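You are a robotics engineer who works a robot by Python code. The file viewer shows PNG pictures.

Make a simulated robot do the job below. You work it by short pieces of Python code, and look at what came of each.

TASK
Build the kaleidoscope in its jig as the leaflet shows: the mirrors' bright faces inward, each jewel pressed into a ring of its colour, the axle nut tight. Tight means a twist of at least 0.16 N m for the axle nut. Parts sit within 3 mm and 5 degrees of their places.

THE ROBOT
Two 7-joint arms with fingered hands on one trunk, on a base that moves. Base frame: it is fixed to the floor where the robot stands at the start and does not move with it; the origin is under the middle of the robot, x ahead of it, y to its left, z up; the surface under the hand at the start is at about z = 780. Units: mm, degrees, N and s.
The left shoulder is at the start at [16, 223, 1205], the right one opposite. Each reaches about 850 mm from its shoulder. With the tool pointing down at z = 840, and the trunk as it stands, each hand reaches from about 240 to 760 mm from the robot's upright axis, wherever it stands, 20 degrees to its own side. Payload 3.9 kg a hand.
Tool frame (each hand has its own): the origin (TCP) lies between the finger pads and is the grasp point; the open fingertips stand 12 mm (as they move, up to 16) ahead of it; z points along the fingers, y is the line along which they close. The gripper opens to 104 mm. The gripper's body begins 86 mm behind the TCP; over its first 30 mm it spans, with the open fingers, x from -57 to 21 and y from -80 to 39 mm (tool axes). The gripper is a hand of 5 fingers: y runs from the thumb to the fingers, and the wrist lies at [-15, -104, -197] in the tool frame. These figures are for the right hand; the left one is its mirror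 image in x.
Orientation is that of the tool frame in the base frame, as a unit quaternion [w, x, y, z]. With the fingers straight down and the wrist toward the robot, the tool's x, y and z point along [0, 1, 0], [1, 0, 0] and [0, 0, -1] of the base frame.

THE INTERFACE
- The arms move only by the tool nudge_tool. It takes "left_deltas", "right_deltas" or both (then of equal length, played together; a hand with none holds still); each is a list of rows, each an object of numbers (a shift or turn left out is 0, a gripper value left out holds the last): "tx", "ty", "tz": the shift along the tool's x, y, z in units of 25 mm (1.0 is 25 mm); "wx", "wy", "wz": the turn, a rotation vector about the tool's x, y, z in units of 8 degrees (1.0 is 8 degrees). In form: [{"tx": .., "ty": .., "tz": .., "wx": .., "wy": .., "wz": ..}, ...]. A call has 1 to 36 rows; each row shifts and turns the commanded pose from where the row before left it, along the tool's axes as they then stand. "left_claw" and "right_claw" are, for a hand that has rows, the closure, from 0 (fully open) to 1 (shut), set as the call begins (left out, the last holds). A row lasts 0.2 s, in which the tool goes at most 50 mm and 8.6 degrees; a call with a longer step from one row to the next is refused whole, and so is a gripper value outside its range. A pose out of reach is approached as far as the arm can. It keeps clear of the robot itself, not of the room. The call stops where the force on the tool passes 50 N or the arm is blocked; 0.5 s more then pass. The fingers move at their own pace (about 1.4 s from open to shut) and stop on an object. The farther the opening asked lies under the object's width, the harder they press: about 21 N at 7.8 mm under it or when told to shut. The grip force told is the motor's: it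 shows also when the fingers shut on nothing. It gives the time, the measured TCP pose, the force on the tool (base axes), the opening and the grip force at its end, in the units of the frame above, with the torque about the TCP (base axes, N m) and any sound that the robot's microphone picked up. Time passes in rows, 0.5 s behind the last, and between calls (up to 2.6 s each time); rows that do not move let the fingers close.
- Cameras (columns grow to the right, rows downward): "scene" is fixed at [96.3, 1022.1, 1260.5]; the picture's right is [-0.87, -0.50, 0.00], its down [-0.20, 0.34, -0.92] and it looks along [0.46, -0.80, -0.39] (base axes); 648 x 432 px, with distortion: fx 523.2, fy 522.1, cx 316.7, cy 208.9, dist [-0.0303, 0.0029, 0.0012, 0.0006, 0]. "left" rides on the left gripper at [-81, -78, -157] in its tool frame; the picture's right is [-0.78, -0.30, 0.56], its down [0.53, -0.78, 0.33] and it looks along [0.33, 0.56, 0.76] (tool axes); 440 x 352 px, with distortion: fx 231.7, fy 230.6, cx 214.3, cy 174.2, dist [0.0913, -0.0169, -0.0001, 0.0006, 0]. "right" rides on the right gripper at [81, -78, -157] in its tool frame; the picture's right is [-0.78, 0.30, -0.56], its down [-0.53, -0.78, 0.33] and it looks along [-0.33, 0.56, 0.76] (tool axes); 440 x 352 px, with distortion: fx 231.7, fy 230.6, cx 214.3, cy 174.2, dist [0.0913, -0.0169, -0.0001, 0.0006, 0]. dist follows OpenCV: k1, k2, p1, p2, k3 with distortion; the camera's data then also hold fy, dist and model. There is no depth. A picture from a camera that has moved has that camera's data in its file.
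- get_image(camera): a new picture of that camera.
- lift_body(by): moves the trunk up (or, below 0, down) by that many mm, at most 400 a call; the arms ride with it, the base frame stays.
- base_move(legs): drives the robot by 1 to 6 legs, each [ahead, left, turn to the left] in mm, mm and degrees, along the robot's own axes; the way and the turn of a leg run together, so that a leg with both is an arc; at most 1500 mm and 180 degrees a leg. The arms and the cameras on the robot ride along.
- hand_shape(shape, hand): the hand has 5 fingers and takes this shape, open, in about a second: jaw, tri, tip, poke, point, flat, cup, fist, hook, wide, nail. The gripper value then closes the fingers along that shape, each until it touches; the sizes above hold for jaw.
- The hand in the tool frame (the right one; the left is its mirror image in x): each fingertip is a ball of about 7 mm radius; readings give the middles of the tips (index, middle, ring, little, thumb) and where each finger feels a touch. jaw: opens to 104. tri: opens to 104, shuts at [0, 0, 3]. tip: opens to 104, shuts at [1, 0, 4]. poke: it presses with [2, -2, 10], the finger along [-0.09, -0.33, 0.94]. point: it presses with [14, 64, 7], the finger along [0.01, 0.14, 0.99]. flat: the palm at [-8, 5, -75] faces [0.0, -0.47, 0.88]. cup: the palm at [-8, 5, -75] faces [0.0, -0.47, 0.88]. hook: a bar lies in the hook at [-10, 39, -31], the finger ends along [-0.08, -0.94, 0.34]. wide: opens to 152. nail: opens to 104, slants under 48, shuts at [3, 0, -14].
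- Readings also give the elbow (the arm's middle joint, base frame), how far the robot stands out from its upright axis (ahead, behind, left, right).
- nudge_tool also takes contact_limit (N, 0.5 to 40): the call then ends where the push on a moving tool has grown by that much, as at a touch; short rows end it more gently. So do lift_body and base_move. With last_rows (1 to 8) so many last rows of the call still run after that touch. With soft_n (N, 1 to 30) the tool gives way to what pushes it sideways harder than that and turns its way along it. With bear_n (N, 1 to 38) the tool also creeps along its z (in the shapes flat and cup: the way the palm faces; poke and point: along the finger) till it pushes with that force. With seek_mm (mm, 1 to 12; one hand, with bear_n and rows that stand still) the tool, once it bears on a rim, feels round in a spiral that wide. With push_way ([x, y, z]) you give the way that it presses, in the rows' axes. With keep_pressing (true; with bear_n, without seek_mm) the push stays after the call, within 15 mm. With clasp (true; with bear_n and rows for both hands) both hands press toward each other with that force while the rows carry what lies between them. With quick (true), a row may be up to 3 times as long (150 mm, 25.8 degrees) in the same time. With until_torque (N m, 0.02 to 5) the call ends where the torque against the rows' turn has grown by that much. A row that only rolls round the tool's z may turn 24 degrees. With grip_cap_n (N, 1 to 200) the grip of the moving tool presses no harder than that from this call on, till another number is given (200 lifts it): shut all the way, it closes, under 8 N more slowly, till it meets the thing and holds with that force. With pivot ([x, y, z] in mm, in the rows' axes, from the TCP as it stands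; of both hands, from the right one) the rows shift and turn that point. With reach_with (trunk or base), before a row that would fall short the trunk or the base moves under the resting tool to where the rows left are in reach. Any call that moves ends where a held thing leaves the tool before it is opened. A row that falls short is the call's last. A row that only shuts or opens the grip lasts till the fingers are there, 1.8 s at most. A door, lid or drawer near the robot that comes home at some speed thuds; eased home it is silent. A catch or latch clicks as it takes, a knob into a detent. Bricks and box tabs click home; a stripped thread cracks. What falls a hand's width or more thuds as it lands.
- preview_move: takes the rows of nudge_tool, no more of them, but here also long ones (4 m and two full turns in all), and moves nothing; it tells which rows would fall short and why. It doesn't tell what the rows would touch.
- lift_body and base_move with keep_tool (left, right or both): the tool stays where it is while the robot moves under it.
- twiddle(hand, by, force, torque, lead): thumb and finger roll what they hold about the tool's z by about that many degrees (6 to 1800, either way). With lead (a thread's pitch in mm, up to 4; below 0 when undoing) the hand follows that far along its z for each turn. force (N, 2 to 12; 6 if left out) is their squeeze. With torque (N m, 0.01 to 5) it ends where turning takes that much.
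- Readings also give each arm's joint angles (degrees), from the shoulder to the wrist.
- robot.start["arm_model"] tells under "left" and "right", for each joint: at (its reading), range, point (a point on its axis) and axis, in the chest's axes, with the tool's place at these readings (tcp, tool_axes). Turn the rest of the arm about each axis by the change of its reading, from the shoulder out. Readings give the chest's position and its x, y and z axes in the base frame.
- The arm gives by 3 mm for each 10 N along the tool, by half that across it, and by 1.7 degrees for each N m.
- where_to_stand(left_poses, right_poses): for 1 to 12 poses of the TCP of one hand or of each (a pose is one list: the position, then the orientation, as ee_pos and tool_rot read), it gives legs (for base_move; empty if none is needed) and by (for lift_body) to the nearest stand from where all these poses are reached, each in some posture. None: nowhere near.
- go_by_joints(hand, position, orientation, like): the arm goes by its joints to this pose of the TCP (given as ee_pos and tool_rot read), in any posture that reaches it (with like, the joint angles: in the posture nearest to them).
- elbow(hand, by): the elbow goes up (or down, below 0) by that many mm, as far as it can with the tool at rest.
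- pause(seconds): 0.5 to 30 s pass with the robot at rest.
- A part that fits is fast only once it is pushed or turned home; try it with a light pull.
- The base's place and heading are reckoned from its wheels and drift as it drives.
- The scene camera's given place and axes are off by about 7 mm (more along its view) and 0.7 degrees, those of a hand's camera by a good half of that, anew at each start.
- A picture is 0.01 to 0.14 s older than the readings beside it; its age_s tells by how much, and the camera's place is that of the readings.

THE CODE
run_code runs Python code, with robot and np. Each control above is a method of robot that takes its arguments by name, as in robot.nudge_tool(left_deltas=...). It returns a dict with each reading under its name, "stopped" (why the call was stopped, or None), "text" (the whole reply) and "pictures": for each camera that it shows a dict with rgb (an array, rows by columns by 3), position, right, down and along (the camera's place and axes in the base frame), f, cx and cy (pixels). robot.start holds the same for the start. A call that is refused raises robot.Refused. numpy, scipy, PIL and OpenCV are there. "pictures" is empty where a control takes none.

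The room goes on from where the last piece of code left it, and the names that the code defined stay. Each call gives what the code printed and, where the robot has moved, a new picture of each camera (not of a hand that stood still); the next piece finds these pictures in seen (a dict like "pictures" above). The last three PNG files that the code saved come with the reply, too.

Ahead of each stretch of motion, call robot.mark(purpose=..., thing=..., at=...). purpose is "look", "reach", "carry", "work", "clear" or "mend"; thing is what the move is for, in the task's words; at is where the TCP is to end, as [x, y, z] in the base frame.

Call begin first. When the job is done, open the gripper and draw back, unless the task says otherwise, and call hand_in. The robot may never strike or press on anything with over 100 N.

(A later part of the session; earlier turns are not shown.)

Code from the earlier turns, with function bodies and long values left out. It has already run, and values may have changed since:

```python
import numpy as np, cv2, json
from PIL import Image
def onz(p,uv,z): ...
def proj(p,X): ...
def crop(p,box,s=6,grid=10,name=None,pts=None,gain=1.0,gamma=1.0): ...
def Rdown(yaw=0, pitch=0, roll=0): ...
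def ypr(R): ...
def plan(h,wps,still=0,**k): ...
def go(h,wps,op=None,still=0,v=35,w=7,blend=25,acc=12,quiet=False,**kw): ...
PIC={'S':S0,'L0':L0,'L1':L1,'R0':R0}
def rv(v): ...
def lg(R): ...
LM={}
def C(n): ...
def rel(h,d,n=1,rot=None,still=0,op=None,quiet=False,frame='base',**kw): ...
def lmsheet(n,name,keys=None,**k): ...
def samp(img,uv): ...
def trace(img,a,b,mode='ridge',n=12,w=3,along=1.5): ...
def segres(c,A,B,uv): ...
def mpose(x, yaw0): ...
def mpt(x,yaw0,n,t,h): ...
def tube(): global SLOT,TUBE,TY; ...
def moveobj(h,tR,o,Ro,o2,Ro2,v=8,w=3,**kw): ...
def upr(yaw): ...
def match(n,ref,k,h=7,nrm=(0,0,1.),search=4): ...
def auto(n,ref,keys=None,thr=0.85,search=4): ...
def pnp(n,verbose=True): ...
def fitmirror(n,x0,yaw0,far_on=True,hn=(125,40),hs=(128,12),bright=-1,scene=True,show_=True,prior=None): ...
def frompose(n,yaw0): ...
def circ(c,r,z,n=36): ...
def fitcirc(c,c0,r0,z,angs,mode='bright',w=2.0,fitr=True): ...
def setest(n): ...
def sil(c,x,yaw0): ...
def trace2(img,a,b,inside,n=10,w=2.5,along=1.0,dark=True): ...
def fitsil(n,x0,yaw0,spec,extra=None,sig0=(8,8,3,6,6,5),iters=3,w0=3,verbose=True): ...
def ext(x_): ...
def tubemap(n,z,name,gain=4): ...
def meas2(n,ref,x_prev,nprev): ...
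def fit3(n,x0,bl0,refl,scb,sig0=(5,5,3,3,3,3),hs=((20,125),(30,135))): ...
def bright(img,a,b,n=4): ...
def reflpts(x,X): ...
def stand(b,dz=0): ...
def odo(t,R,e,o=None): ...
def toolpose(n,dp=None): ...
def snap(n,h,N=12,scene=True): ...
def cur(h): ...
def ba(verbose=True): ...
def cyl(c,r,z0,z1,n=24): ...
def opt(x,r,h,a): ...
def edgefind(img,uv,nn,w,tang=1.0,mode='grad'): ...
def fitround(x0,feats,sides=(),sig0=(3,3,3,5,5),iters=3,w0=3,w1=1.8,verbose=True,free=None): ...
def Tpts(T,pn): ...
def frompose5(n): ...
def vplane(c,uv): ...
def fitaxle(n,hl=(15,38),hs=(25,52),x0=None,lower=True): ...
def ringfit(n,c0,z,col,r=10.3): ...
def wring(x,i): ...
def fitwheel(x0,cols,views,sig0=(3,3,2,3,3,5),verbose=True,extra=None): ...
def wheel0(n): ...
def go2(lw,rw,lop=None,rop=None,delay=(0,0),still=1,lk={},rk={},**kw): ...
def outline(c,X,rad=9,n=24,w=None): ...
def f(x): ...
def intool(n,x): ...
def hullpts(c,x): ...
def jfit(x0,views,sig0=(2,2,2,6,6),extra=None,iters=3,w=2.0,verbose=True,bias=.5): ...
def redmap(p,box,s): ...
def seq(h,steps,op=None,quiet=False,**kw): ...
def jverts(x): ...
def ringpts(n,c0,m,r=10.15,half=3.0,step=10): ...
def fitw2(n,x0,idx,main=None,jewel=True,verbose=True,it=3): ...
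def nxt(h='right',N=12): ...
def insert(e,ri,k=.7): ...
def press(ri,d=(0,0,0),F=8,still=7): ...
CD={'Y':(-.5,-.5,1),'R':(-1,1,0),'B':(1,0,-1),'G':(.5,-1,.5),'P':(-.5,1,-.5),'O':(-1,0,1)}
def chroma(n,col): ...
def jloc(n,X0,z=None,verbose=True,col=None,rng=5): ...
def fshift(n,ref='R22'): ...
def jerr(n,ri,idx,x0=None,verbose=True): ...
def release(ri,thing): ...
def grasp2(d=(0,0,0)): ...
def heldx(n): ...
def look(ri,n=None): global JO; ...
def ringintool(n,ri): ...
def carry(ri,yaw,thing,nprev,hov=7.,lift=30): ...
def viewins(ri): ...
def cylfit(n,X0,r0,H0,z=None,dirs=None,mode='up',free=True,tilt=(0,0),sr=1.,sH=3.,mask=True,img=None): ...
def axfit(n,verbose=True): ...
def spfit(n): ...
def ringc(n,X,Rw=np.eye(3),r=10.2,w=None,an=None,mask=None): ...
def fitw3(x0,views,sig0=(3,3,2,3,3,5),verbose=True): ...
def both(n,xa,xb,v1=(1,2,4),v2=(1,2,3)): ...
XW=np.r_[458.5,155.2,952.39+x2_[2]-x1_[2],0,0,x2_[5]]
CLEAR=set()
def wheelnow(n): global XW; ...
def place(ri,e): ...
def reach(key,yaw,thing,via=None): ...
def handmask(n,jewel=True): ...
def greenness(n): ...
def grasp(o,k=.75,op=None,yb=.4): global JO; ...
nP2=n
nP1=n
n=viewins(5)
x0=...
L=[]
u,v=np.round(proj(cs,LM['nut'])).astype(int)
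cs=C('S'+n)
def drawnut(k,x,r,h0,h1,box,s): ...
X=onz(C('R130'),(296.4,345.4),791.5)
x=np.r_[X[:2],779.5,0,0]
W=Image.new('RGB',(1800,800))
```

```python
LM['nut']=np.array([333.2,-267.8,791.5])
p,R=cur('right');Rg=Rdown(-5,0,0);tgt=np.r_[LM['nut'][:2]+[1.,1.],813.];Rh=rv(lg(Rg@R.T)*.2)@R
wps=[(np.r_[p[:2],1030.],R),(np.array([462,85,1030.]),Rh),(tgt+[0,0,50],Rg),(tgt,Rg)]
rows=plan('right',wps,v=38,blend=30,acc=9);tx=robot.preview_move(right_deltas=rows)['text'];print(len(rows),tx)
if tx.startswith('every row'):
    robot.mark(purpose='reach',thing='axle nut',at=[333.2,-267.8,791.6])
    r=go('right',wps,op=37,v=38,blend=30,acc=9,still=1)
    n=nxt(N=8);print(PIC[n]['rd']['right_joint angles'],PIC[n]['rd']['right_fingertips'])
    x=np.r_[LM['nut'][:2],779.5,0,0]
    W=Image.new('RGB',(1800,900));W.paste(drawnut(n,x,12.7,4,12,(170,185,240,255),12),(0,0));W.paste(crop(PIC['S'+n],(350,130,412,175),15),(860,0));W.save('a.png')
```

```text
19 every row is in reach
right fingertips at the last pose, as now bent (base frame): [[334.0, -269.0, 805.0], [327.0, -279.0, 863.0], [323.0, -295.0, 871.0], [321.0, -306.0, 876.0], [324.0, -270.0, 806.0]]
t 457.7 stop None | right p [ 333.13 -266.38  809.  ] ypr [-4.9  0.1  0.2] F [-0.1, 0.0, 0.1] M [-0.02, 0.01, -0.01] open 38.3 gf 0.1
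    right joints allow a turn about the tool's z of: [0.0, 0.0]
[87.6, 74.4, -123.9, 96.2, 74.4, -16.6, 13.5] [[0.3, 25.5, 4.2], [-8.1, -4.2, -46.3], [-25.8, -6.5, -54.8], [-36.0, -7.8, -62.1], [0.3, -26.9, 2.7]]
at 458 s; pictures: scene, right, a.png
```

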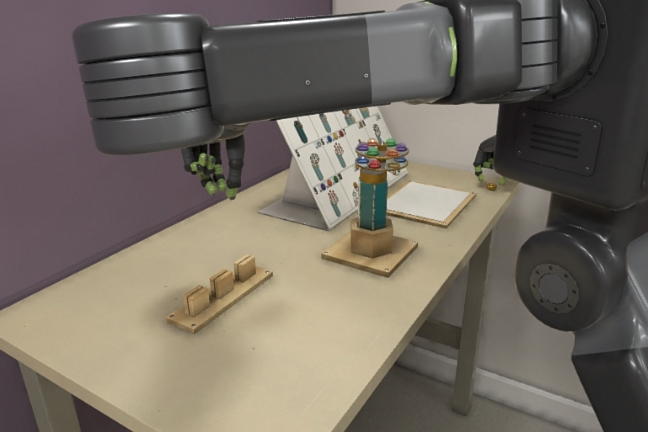

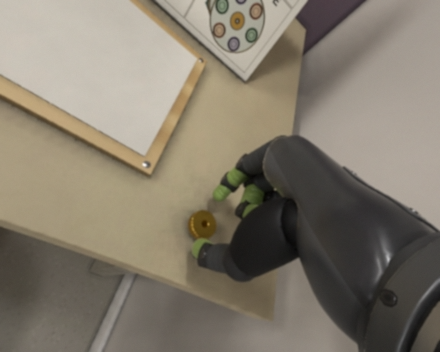

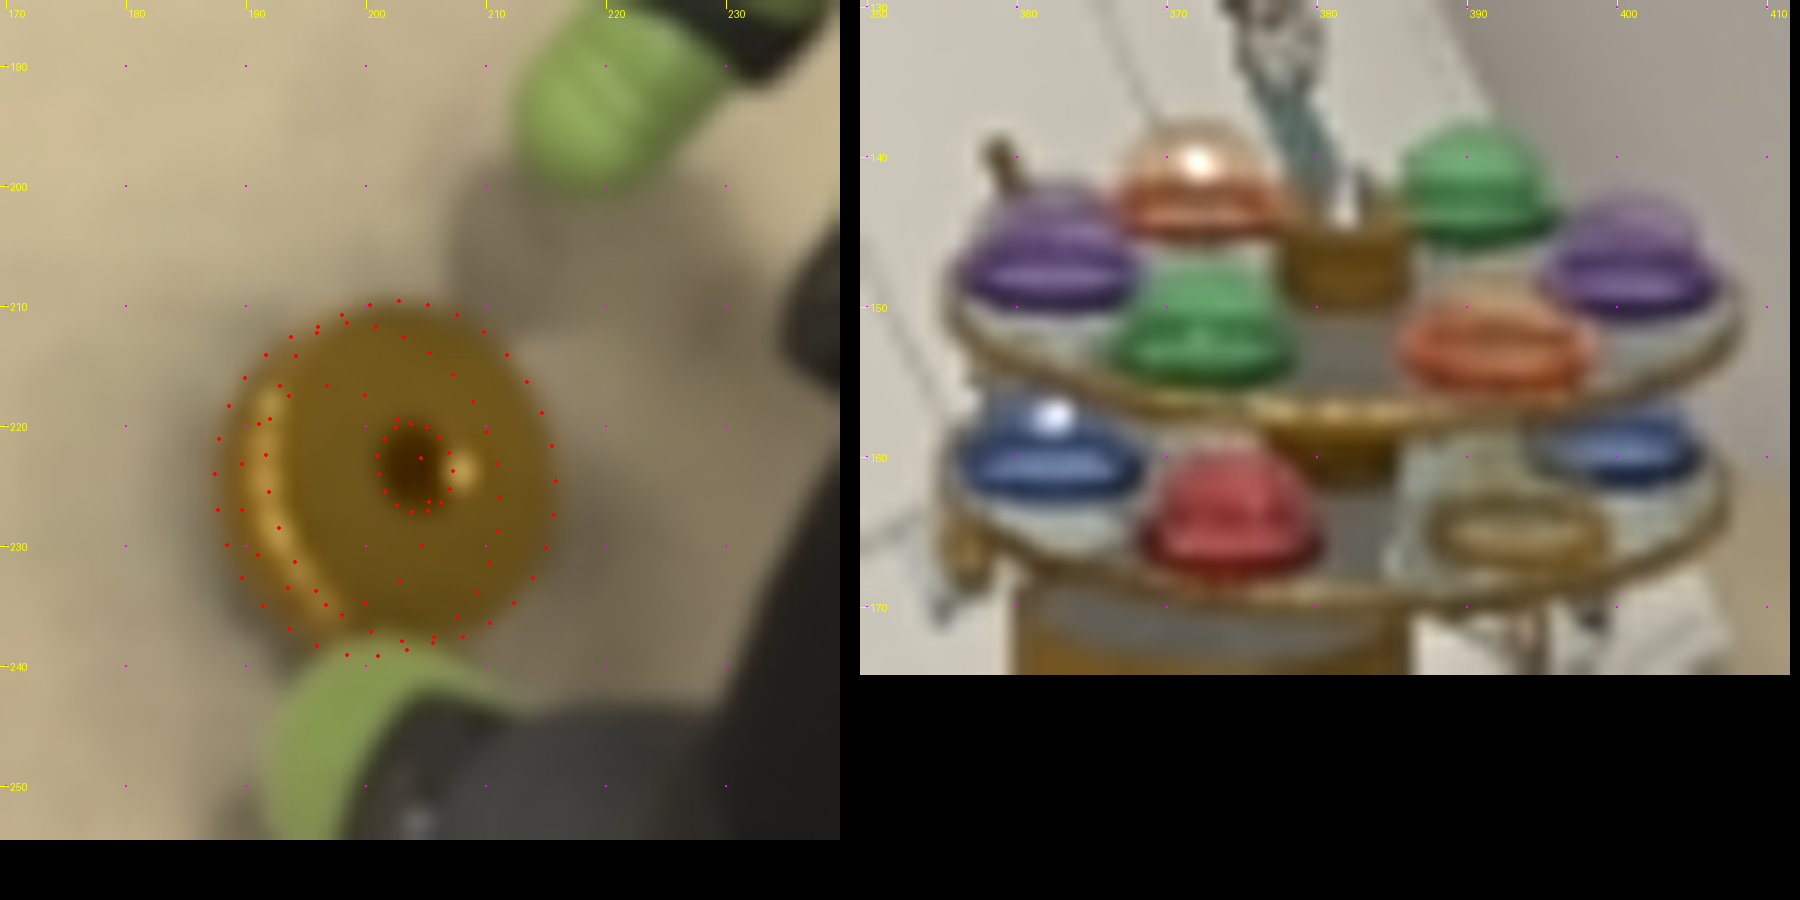

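```python
CD['N']=(-.5,-.5,1)
def nutfit(n,X0,z,r0=12.6,H0=8.,sr=.3,sH=1.,dirs=None):
    x,o,P=cylfit(n,X0,r0,H0,z=z+4,img=chroma(n,'N'),sr=sr,sH=sH,dirs=dirs)
    return x,o,P
xn,o,P=nutfit(n,LM['nut'],779.5)
print(np.round(toolpose(n)[0],1))
W=Image.new('RGB',(1700,840));W.paste(crop(PIC[n],(175,195,235,255),14,pts=P,gain=1.3),(0,0));W.paste(drawnut(n,np.r_[xn[:2],779.5,0,0],xn[2],4,4+xn[3],(175,195,235,255),14),(850,0));W.save('a.png')
```

```text
cyl [ 333.2  -267.96   12.01    7.59] in tool [-2.07 -0.8  25.08] n 27 rms 0.15
[ 334.2 -266.1  808.6]
at 458 s; pictures: a.png
```

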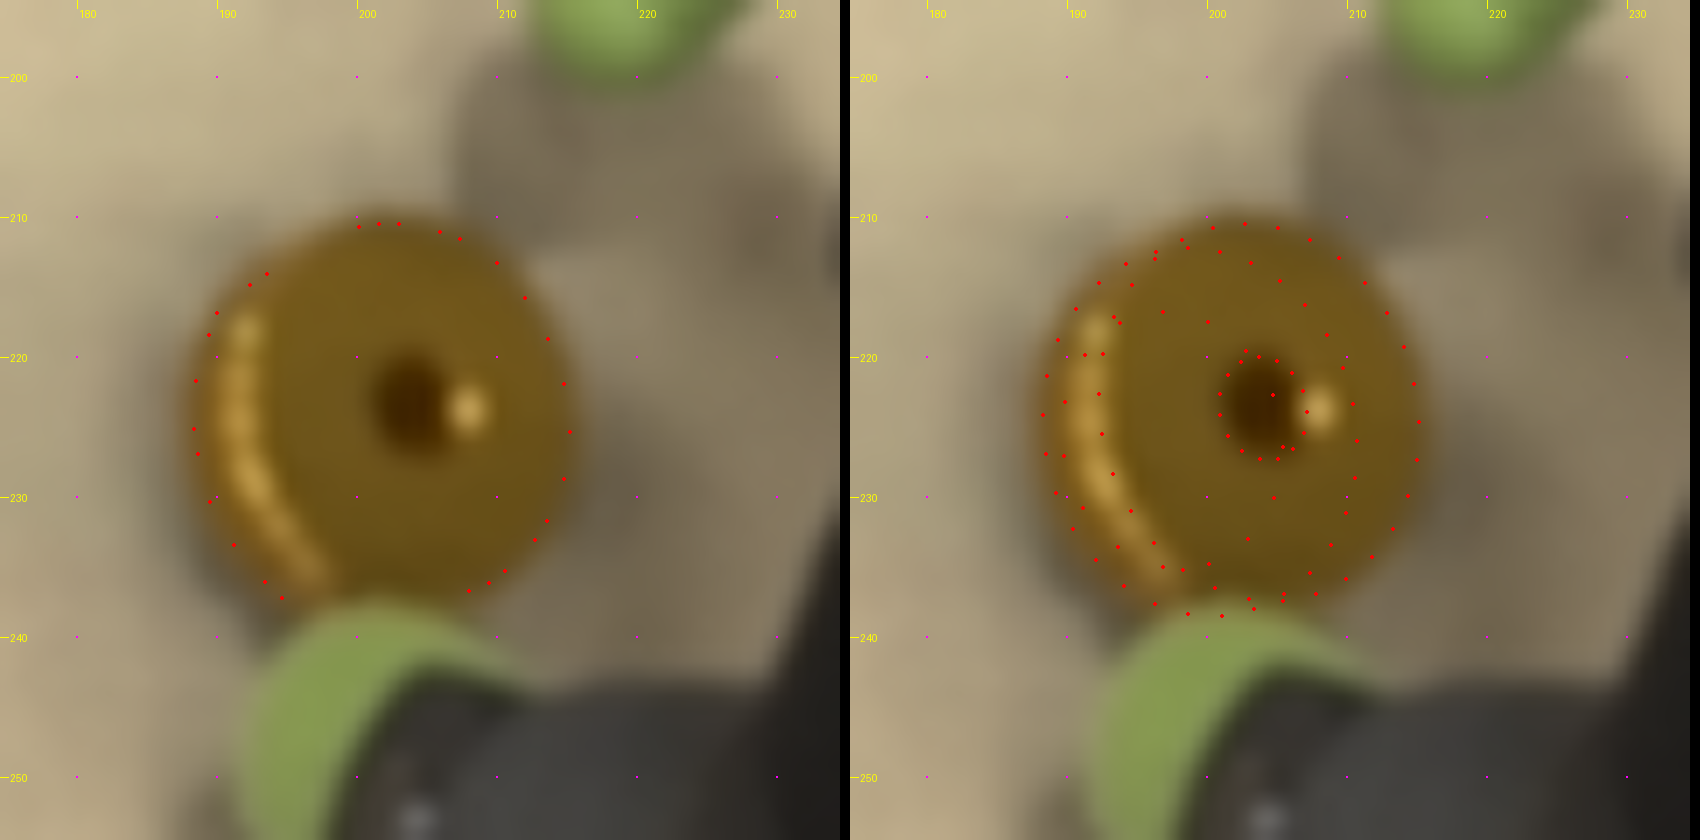

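```python
p,R=cur('right');d=R@np.array([(o[0]+.1)*.8,(o[1]-.2)*.8,0]);dz=-(o[2]+4-12-.8)
r=seq('right',[(d+[0,0,dz+9],2),([0,0,-9],3)])
n=nxt(N=8);t,R=toolpose(n);xn,o,P=nutfit(n,t+R@np.array([0,0,12.]),779.5,r0=12.1);print(np.round(t,1))
W=Image.new('RGB',(1700,840));W.paste(crop(PIC[n],(180,190,240,250),14,pts=P,gain=1.3),(0,0));W.paste(crop(PIC['S'+n],(475,168,507,198),26),(850,0));W.save('a.png')
```

```text
t 459.0 stop None | right p [ 333.23 -266.48  792.6 ] ypr [-4.9  0.1  0.2] F [0.1, 0.3, 0.2] M [-0.03, -0.03, -0.01] open 38.3 gf 0.0
    right joints allow a turn about the tool's z of: [0.0, 0.0]
cyl [ 333.48 -267.2    11.89    7.91] in tool [-0.49 -0.18  9.81] n 30 rms 0.39
[ 333.7 -266.8  793.3]
at 459 s; pictures: scene, right, a.png
```

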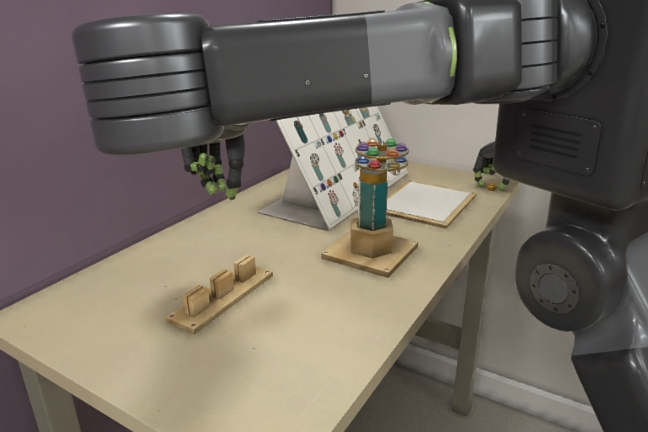

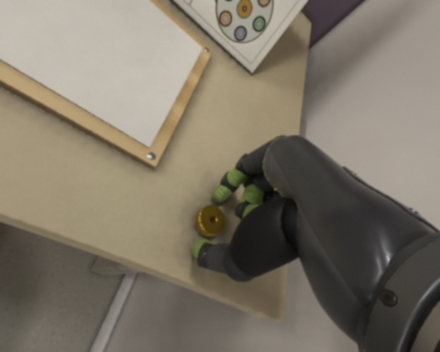

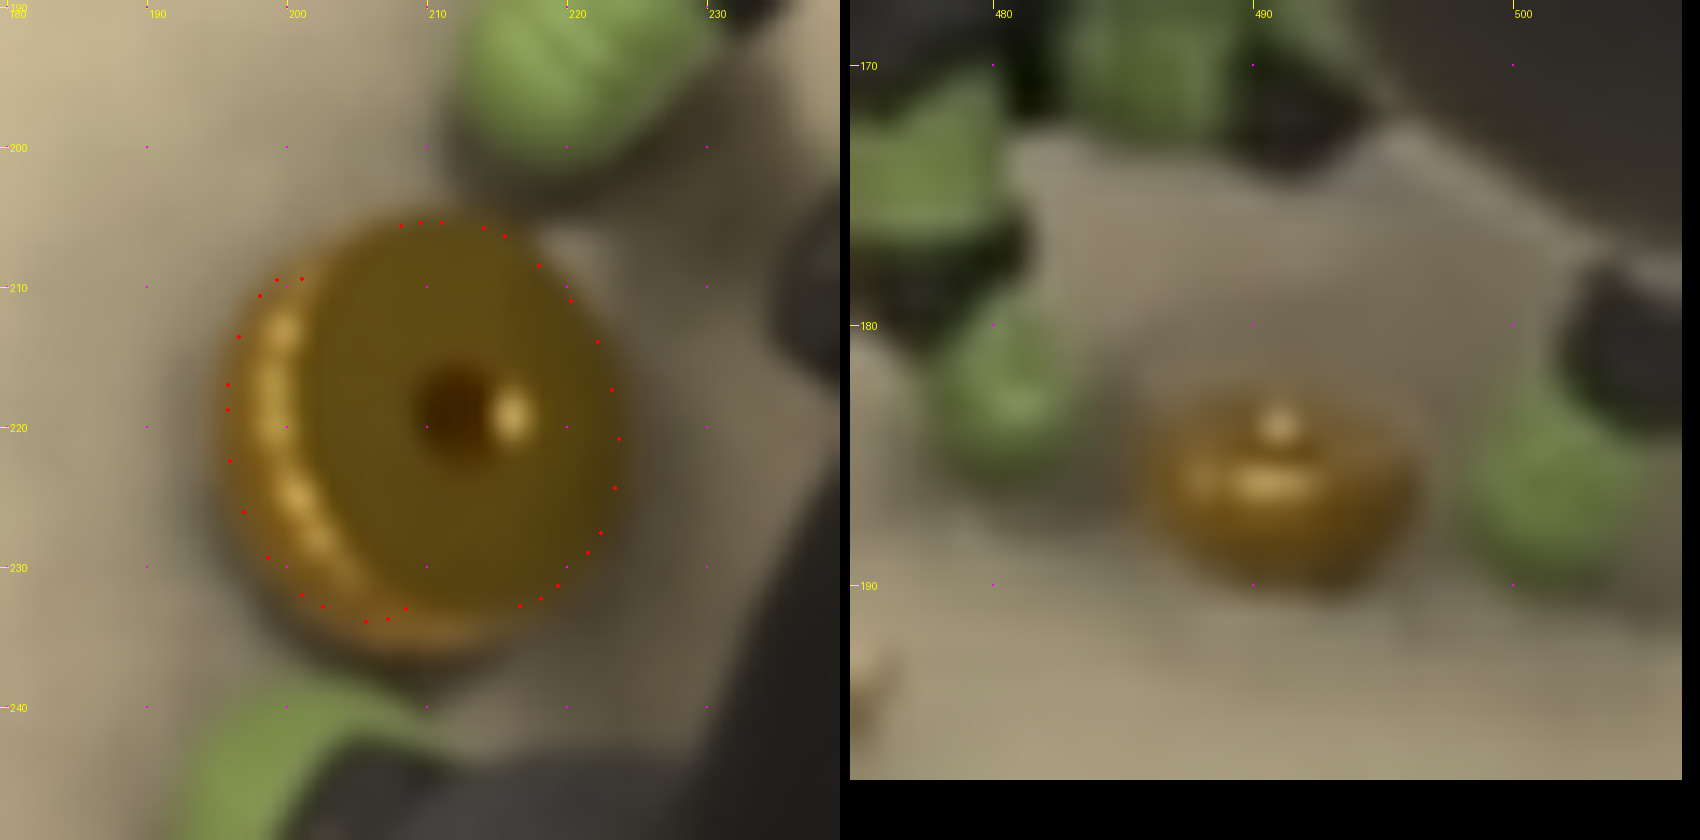

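```python
r=rel('right',[0,0,-.5],n=1,still=3,bear_n=2.5)
n1=nxt(N=8);t,R=toolpose(n1);xn,o,P=nutfit(n1,t+R@np.array([0,0,12.]),t[2]-12.1,r0=12.1)
if abs(o[0])<1.9 and r.get('right_touch') is not None:
    r=rel('right',[0,0,0],n=1,still=4,op=0,grip_cap_n=7,bear_n=2)
n=nxt(N=8);t,R=toolpose(n);xn,o,P2=nutfit(n,t+R@np.array([0,0,12.]),t[2]-12.1,r0=12.1);print(PIC[n]['rd']['right_fingertips'])
W=Image.new('RGB',(1800,1200));W.paste(crop(PIC[n1],(180,190,240,250),12,pts=P,gain=1.3),(0,0));W.paste(crop(PIC[n],(180,190,240,250),12,pts=P2,gain=1.3),(740,0));W.paste(crop(PIC['S'+n],(475,172,507,196),19),(0,730));W.save('a.png')
```

```text
t 460.3 stop None | right p [ 333.94 -266.68  792.1 ] ypr [-4.9  0.1  0.4] F [-1.1, 0.9, 3.3] M [0.03, -0.1, 0.0] open 35.4 gf 0.0
    right_touch: [[3.5, 27.0, 11.6], -, -, -, -]
    right joints allow a turn about the tool's z of: [0.0, 0.0]
cyl [ 332.94 -267.72   11.81    7.84] in tool [-0.96 -0.65  8.1 ] n 30 rms 0.32
t 462.7 stop None | right p [ 332.44 -266.99  792.8 ] ypr [-4.9  0.1  0.4] F [0.0, -1.1, 2.6] M [-0.02, -0.07, -0.01] open 19.9 gf 6.6
    right_touch: [[1.1, 13.1, 5.9], -, -, -, [0.2, -14.4, 2.7]]
    right joints allow a turn about the tool's z of: [0.0, 0.0]
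cyl [ 332.51 -267.72   12.16    7.18] in tool [-0.61 -0.31  8.1 ] n 19 rms 0.26
[[0.8, 16.6, 3.8], [-7.9, -3.6, -59.5], [-25.1, -5.2, -65.1], [-36.6, -7.5, -70.5], [0.7, -18.5, 2.8]]
at 463 s; pictures: scene, right, a.png
```

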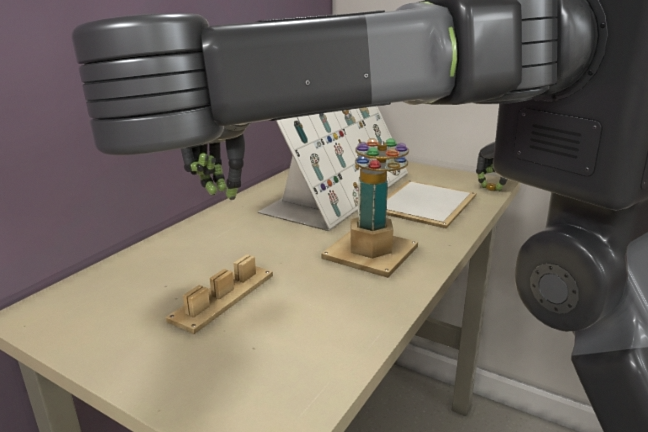

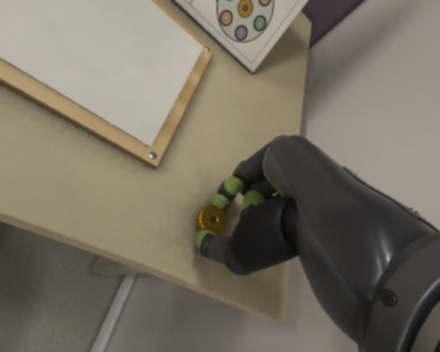

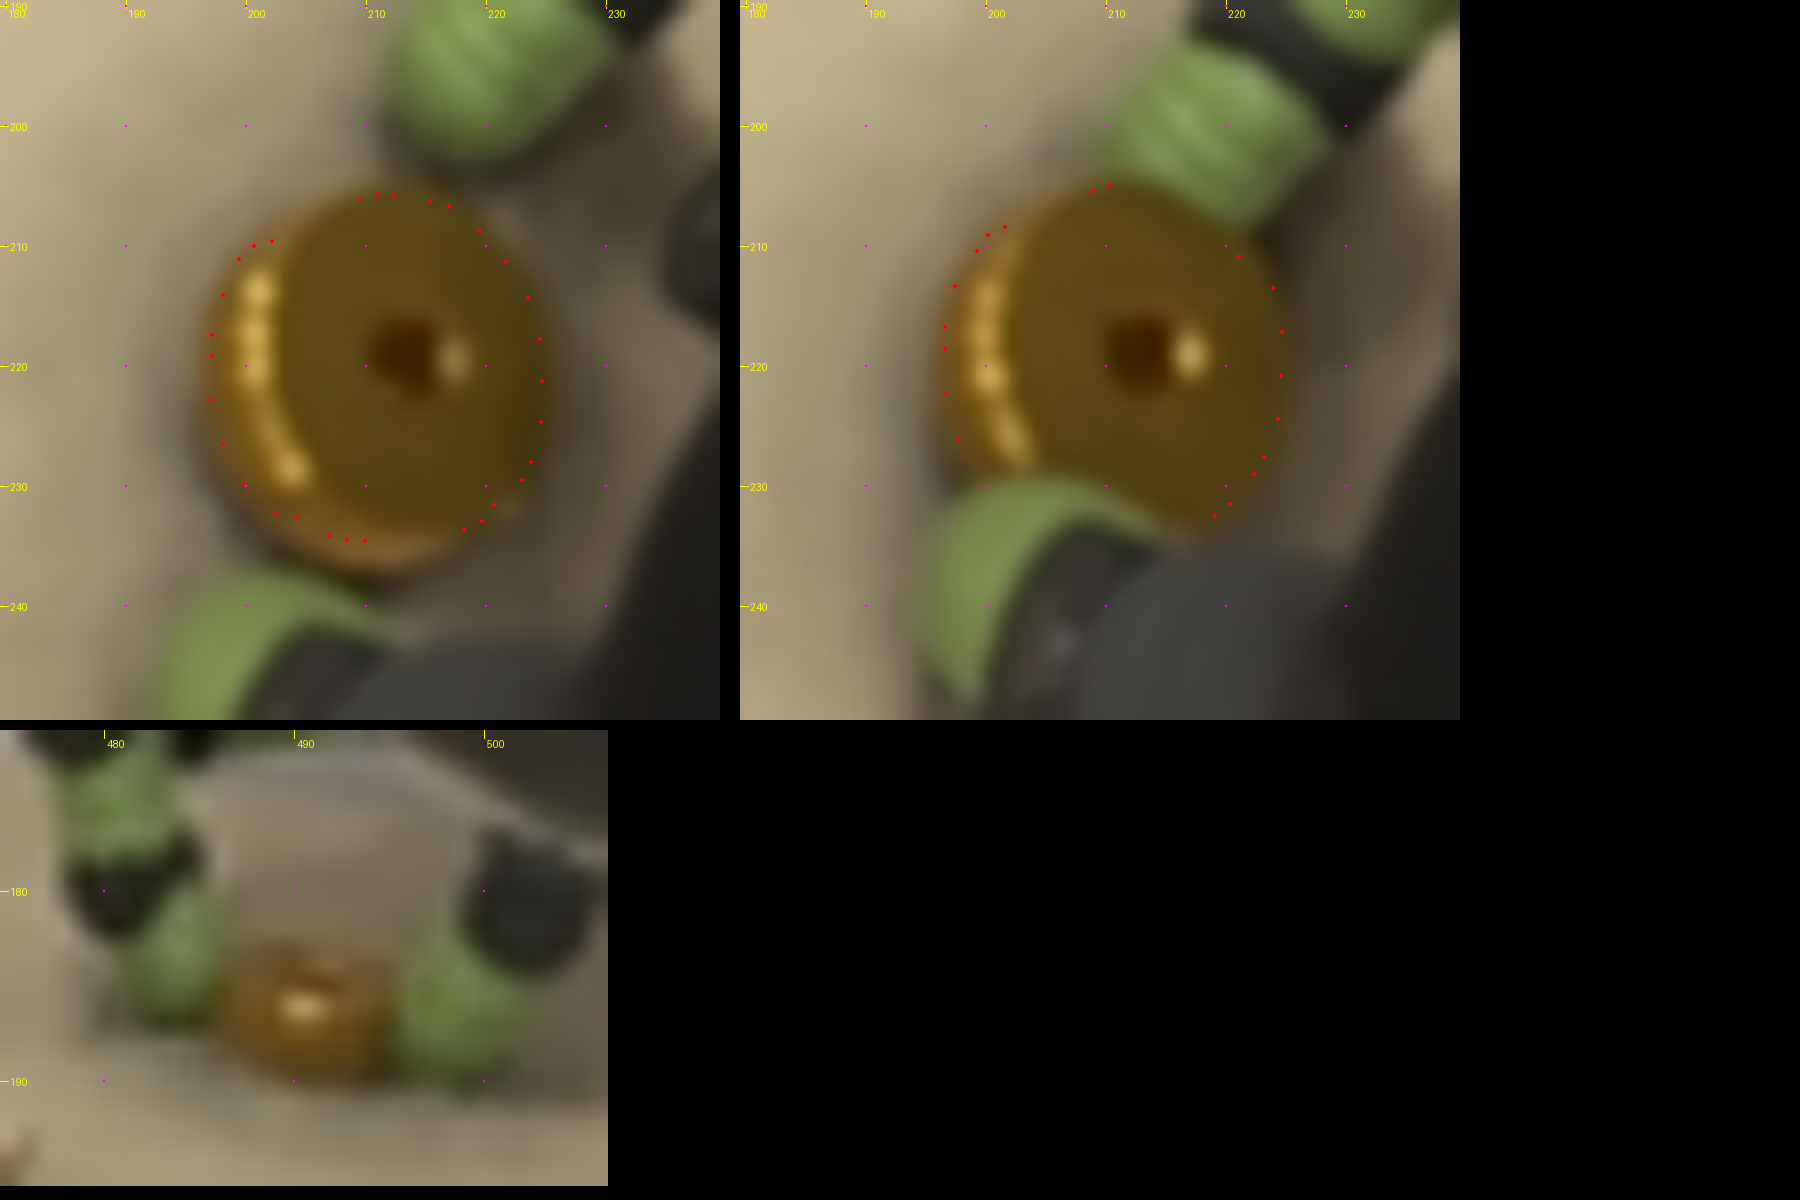

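```python
nN0=n;NO=np.array([-.6,-.3,12.1])
p,R=cur('right');Rg=Rdown(35,0,0);tgt=np.array([458.5,155.,995.5+18])-Rg@NO;Ri=lambda f:rv(lg(Rg@R.T)*f)@R
wps=[(p+[0,0,30],R),(np.r_[p[:2]+[.2*(tgt[0]-p[0]),.12*(tgt[1]-p[1])],897.],Ri(.2)),(np.array([tgt[0]-8,80,1040.]),Ri(.9)),(np.r_[tgt[:2],1042.],Rg),(tgt,Rg)]
rows=plan('right',wps,v=32,blend=25,acc=8);tx=robot.preview_move(right_deltas=rows)['text'];print(len(rows),tx)
if tx.startswith('every row'):
    robot.mark(purpose='carry',thing='axle nut',at=[458.5,155.,1005.])
    r=go('right',wps,v=32,blend=25,acc=8,still=1)
    n=nxt(N=8);print(PIC[n]['rd']['right_joint angles'],PIC[n]['rd']['right_fingertips'])
    W=Image.new('RGB',(1800,900));W.paste(crop(PIC[n],(170,190,240,260),12,gain=1.3),(0,0));W.paste(crop(PIC['S'+n],(362,116,402,156),22),(860,0));W.save('a.png')
```

```text
21 every row is in reach
right fingertips at the last pose, as now bent (base frame): [[472.0, 159.0, 1019.0], [461.0, 142.0, 1082.0], [469.0, 127.0, 1088.0], [474.0, 116.0, 1093.0], [443.0, 140.0, 1020.0]]
t 468.1 stop None | right p [ 457.9   156.57 1022.3 ] ypr [35.1 -0.1 -0.1] F [-0.2, 0.4, -0.6] M [0.02, -0.02, 0.03] open 19.3 gf 6.6
    right_touch: [[1.2, 11.8, 4.4], -, -, -, [-0.1, -12.9, 2.9]]
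    right joints allow a turn about the tool's z of: [140.0, -190.0]
[103.4, 29.2, -101.9, 118.1, 74.3, -48.4, 38.4] [[0.8, 16.6, 3.8], [-8.5, -1.7, -58.3], [-24.8, -3.6, -66.6], [-37.0, -5.4, -70.4], [0.7, -18.5, 2.8]]
at 468 s; pictures: scene, right, a.png
```

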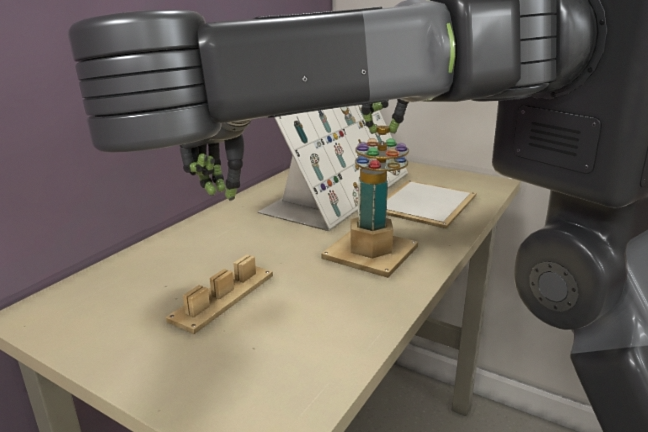

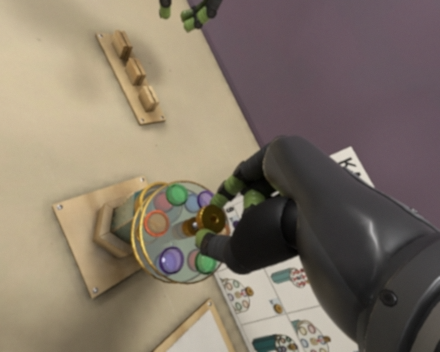

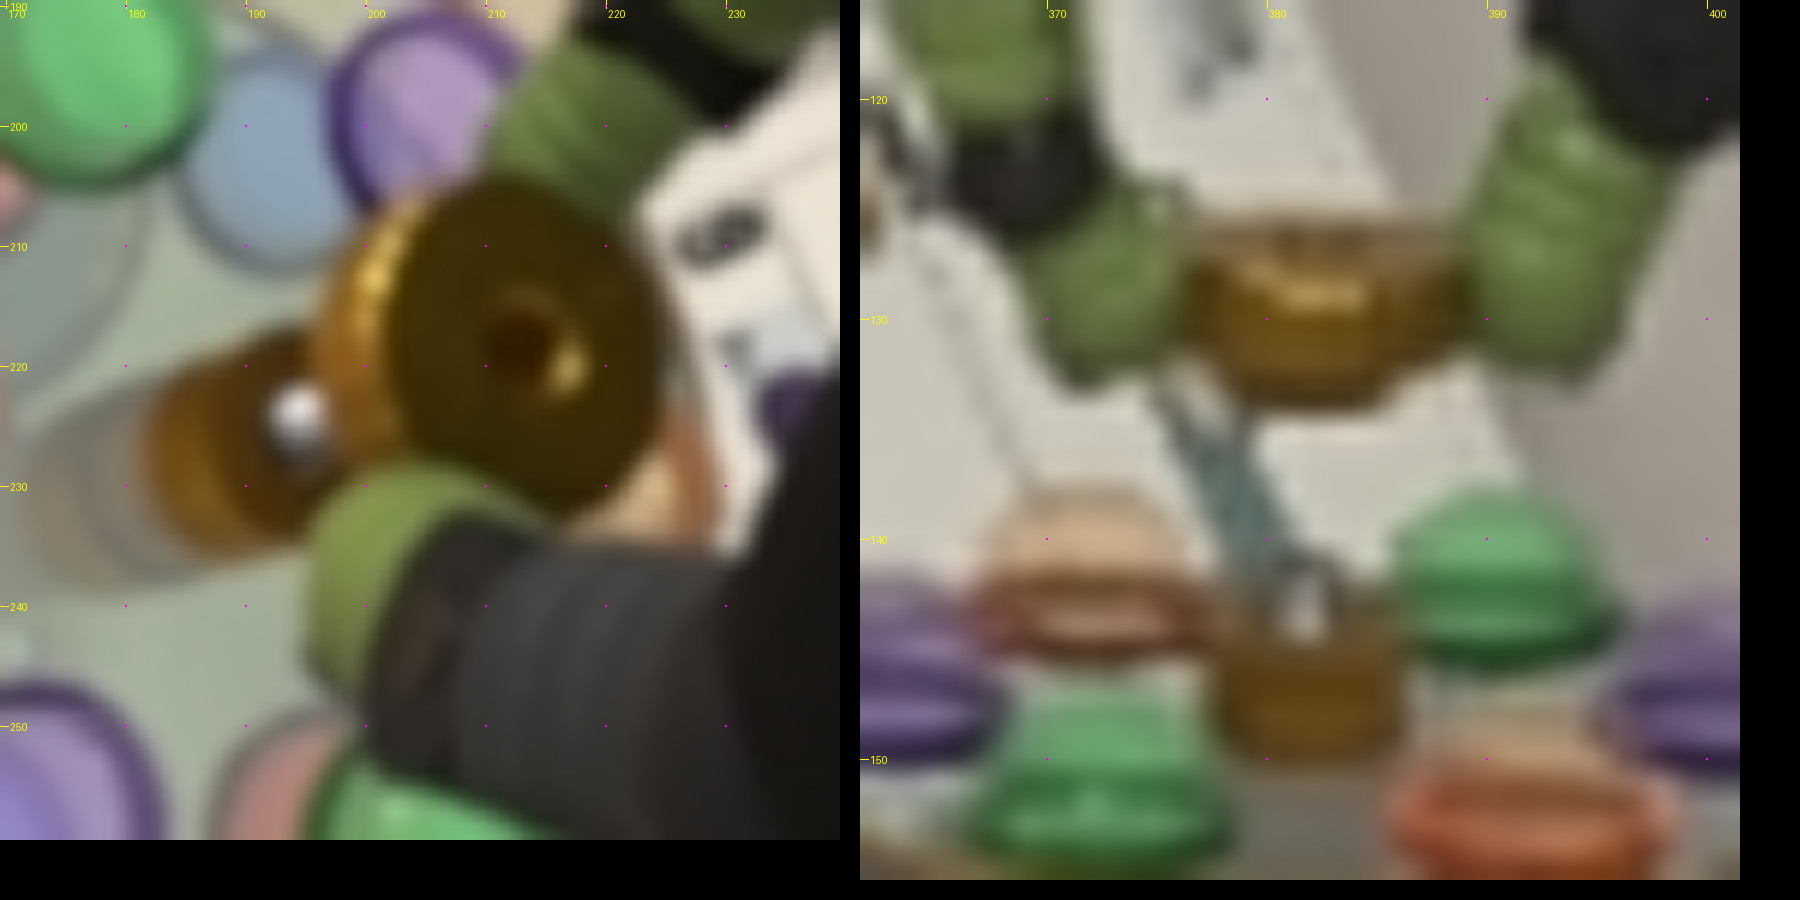

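```python
def nutpts(c,x,r=12.3,h0=4,h1=12):
    an=np.arange(0,360,10);return np.r_[proj(c,opt(x,r,h0,an)),proj(c,opt(x,r,h1,an)),proj(c,opt(x,3.3,h1,an[::3])),proj(c,opt(x,8,0,an[::2]))]
def hubpts(c,x):
    an=np.arange(0,360,15);return np.r_[proj(c,opt(x,8.5,3.3,an)),proj(c,opt(x,8.5,14.4,an)),proj(c,opt(x,3,20,an[::2]))]
W=Image.new('RGB',(1800,1400))
for i,k in enumerate([nN0,n]):
    t,R=toolpose(k);x=np.r_[t+R@NO,0,0];print(k,np.round(t,1),np.round(ypr(R),2))
    W.paste(crop(PIC[k],(178,198,230,242),16,gain=1.5,pts=np.r_[nutpts(C(k),x),hubpts(C(k),XW[:5])]),(850*i,0))
W.paste(crop(PIC['S'+n],(368,120,396,152),21,gain=1.3,pts=np.r_[nutpts(C('S'+n),x),hubpts(C('S'+n),XW[:5])]),(0,715))
W.paste(crop(PIC['S'+n],(368,120,396,152),21,gain=1.3),(600,715))
W.save('a.png')
```

```text
R151 [ 332.9 -267.2  792.9] [-5.   0.1  0.3]
R152 [ 458.   156.2 1022.7] [35.  -0.1 -0.2]
at 468 s; pictures: a.png
```

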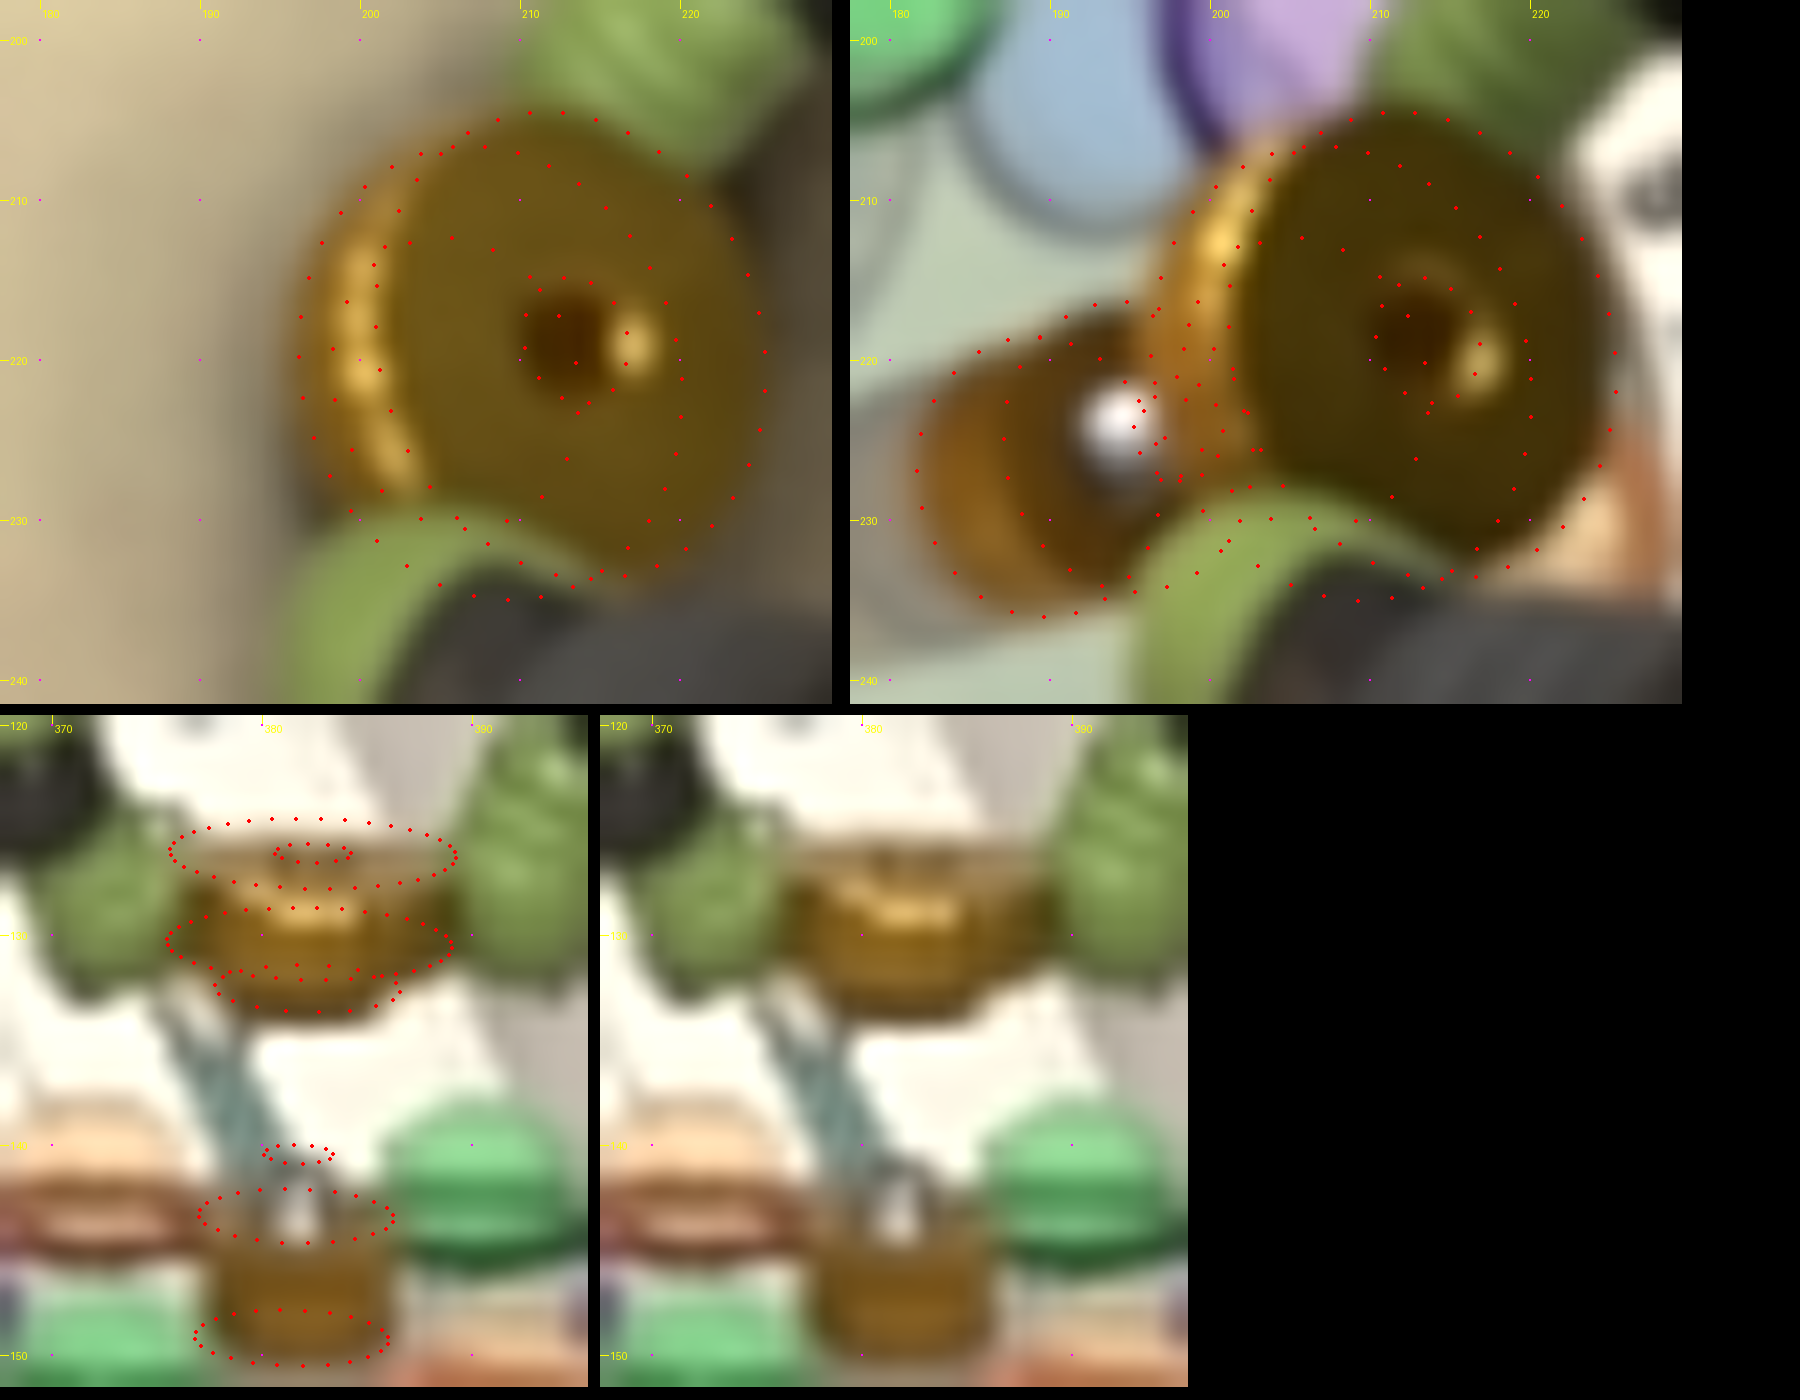

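```python
def hubfit(n,verbose=True):
    t,R=toolpose(n);ca=ypr(R)[0]+134
    return fitround(np.r_[XW[:3],0,0],[(n,'r',3.3,np.arange(ca-75,ca+50,12),'up',.3)],sides=[(n,'r',5,13,1,'up',.3),(n,'r',5,13,-1,'up',.3)],sig0=(2,2,.05,.1,.1),free={'r':(8.5,.4)},verbose=verbose)
def nutfit2(n,verbose=True):
    t,R=toolpose(n);ca=ypr(R)[0]+134;x0=np.r_[t+R@NO,0,0]
    return fitround(x0,[(n,'r',12,np.arange(ca-75,ca+30,10),'up',.3),(n,'r2',12,np.r_[np.arange(ca+140,ca+205,10)],'up',.3),(n,'r2',4,np.arange(ca-60,ca-25,10),'grad',.4)],sig0=(2,2,.3,3,3),free={'r':(11.5,.5),'r2':(12.3,.3)},verbose=verbose,w0=2,w1=1.5)
W=Image.new('RGB',(1800,720))
for i,k in enumerate([nN0,n]):
    xn,T=nutfit2(k);print('nut in tool',[np.round(a,3) for a in intool(k,xn)]);P=np.concatenate([a[6] for a in T])
    if i:
        xh,T2=hubfit(k);P=np.r_[P,np.concatenate([a[6] for a in T2])];print('hub in tool',np.round(intool(k,xh)[0],2))
    W.paste(crop(PIC[k],(178,198,230,242),16,gain=1.5,pts=P),(850*i,0))
W.save('a.png')
x,P,m=fitw2(n,np.r_[XW[:5],85],[0,1,2,3,5],jewel=False)
# scene: centre columns
cs=C('S'+n);im=cs['f32']
for v in (132.5,133,133.5,146,147,148,149):
    l=edgefind(im,np.array([377.3,v]),np.array([-1.,0]),2,tang=.2,mode='up');r_=edgefind(im,np.array([386.2,v]),np.array([1.,0]),2,tang=.2,mode='up');print(v,np.round([l[0],r_[0],(l[0]+r_[0])/2],2))
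print([np.round(proj(cs,np.r_[XW[:2],z]),2) for z in (985,995,1005,1011)])
```

```text
fit [ 336.48 -268.51  780.84   -1.85  -12.29] {'r': 12.07, 'r2': 12.47} sd [0.72 0.37 0.3  2.19 2.57 0.36 0.19]
  res px ['-0.01±0.15', '-0.05±0.18', '0.30±0.81']
nut in tool [array([-1.07,  3.73, 12.04]), array([ 0.02, -0.22, -0.98])]
fit [ 460.3   155.86 1010.59    1.5    -5.26] {'r': 12.47, 'r2': 11.97} sd [0.66 0.66 0.3  2.28 2.74 0.4  0.31]
  res px ['-0.01±0.10', '0.10±0.68', '-0.18±0.84']
nut in tool [array([-1.53,  1.71, 12.09]), array([ 0.03, -0.09, -1.  ])]
fit [457.93 155.24 975.56  -0.     0.  ] {'r': 8.26} sd [0.2  0.11 0.05 0.1  0.1  0.12]
  res px ['-0.05±0.18', '0.27±0.60', '0.10±0.10']
hub in tool [-0.56 -0.65 47.11]
wheel [458.41 154.91 975.56   0.     0.    85.54] {0: (24, 10.35, 0.22), 1: (30, 10.22, 0.2), 2: (33, 10.36, 0.13), 3: (18, 10.32, 0.15), 5: (17, 10.34, 0.17)}
132.5 [377.6  386.28 381.94]
133 [377.77 385.91 381.84]
133.5 [378.05 385.65 381.85]
146 [377.08 386.33 381.71]
147 [377.04 386.34 381.69]
148 [377.14 386.46 381.8 ]
149 [377.34 386.42 381.88]
[array([381.5 , 145.96]), array([381.7 , 140.71]), array([381.9 , 135.42]), array([382.03, 132.23])]
at 468 s; pictures: a.png
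```

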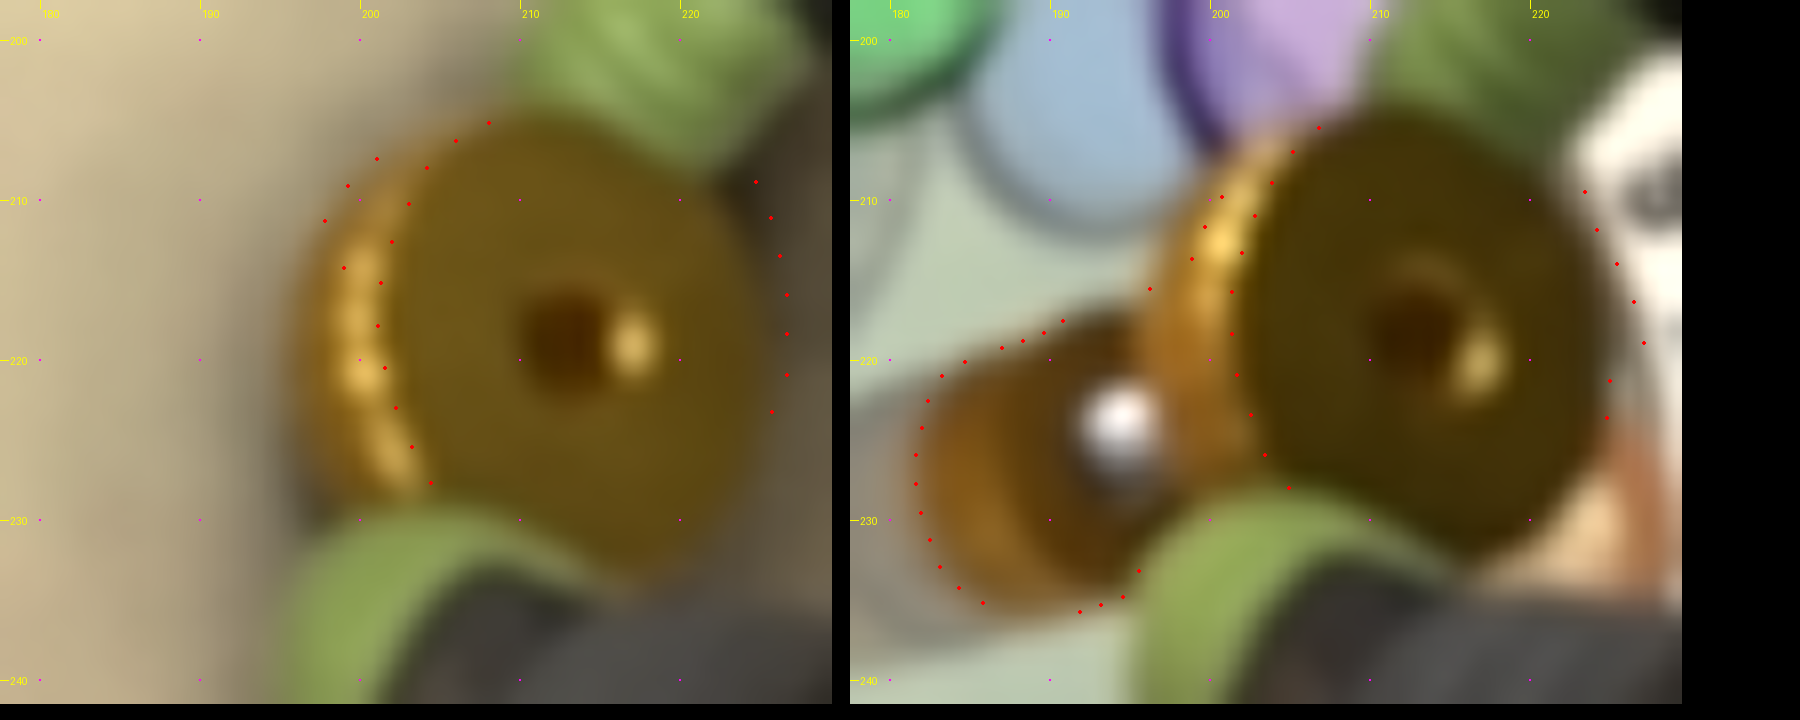

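```python
NO=np.array([-.5,.35,12.1])
def nutlook():
    n=nxt(N=8);t,R=toolpose(n);xn=np.r_[t+R@NO,0,0]
    x,P,m=fitw2(n,np.r_[XW[:5],85.5],[0,1,2,3,5],jewel=False)
    print('tcp',np.round(t,1),'err by rings',np.round(x[:2]-xn[:2],2))
    cs=C('S'+n)
    W=Image.new('RGB',(1800,900));W.paste(crop(PIC[n],(178,198,230,242),16,gain=1.4,pts=np.r_[proj(C(n),opt(xn,3.3,12,np.arange(0,360,30))),hubpts(C(n),x[:5])]),(0,0));W.paste(crop(cs,(366,126,398,154),30,gain=1.2),(840,0));W.save('a.png')
    return n,x[:2]-xn[:2]
r=seq('right',[([-.45,-.7,-6.5],2),([0,0,-5.3],2),([0,0,0],1)])
n,e=nutlook()
```

```text
t 469.4 stop None | right p [ 458.61  154.68 1011.4 ] ypr [35.1 -0.1 -0.1] F [0.2, -0.3, 0.0] M [0.0, -0.02, 0.0] open 19.2 gf 6.7
    right_touch: [[1.4, 11.8, 4.1], -, -, -, [-0.7, -12.6, 2.8]]
    right joints allow a turn about the tool's z of: [140.0, -190.0]
wheel [458.93 154.48 975.56   0.     0.    85.53] {0: (25, 10.29, 0.24), 1: (27, 10.2, 0.17), 2: (33, 10.38, 0.17), 3: (15, 10.39, 0.25), 5: (15, 10.4, 0.15)}
tcp [ 458.   155.1 1011.1] err by rings [ 0.34 -0.44]
at 469 s; pictures: scene, right, a.png
```

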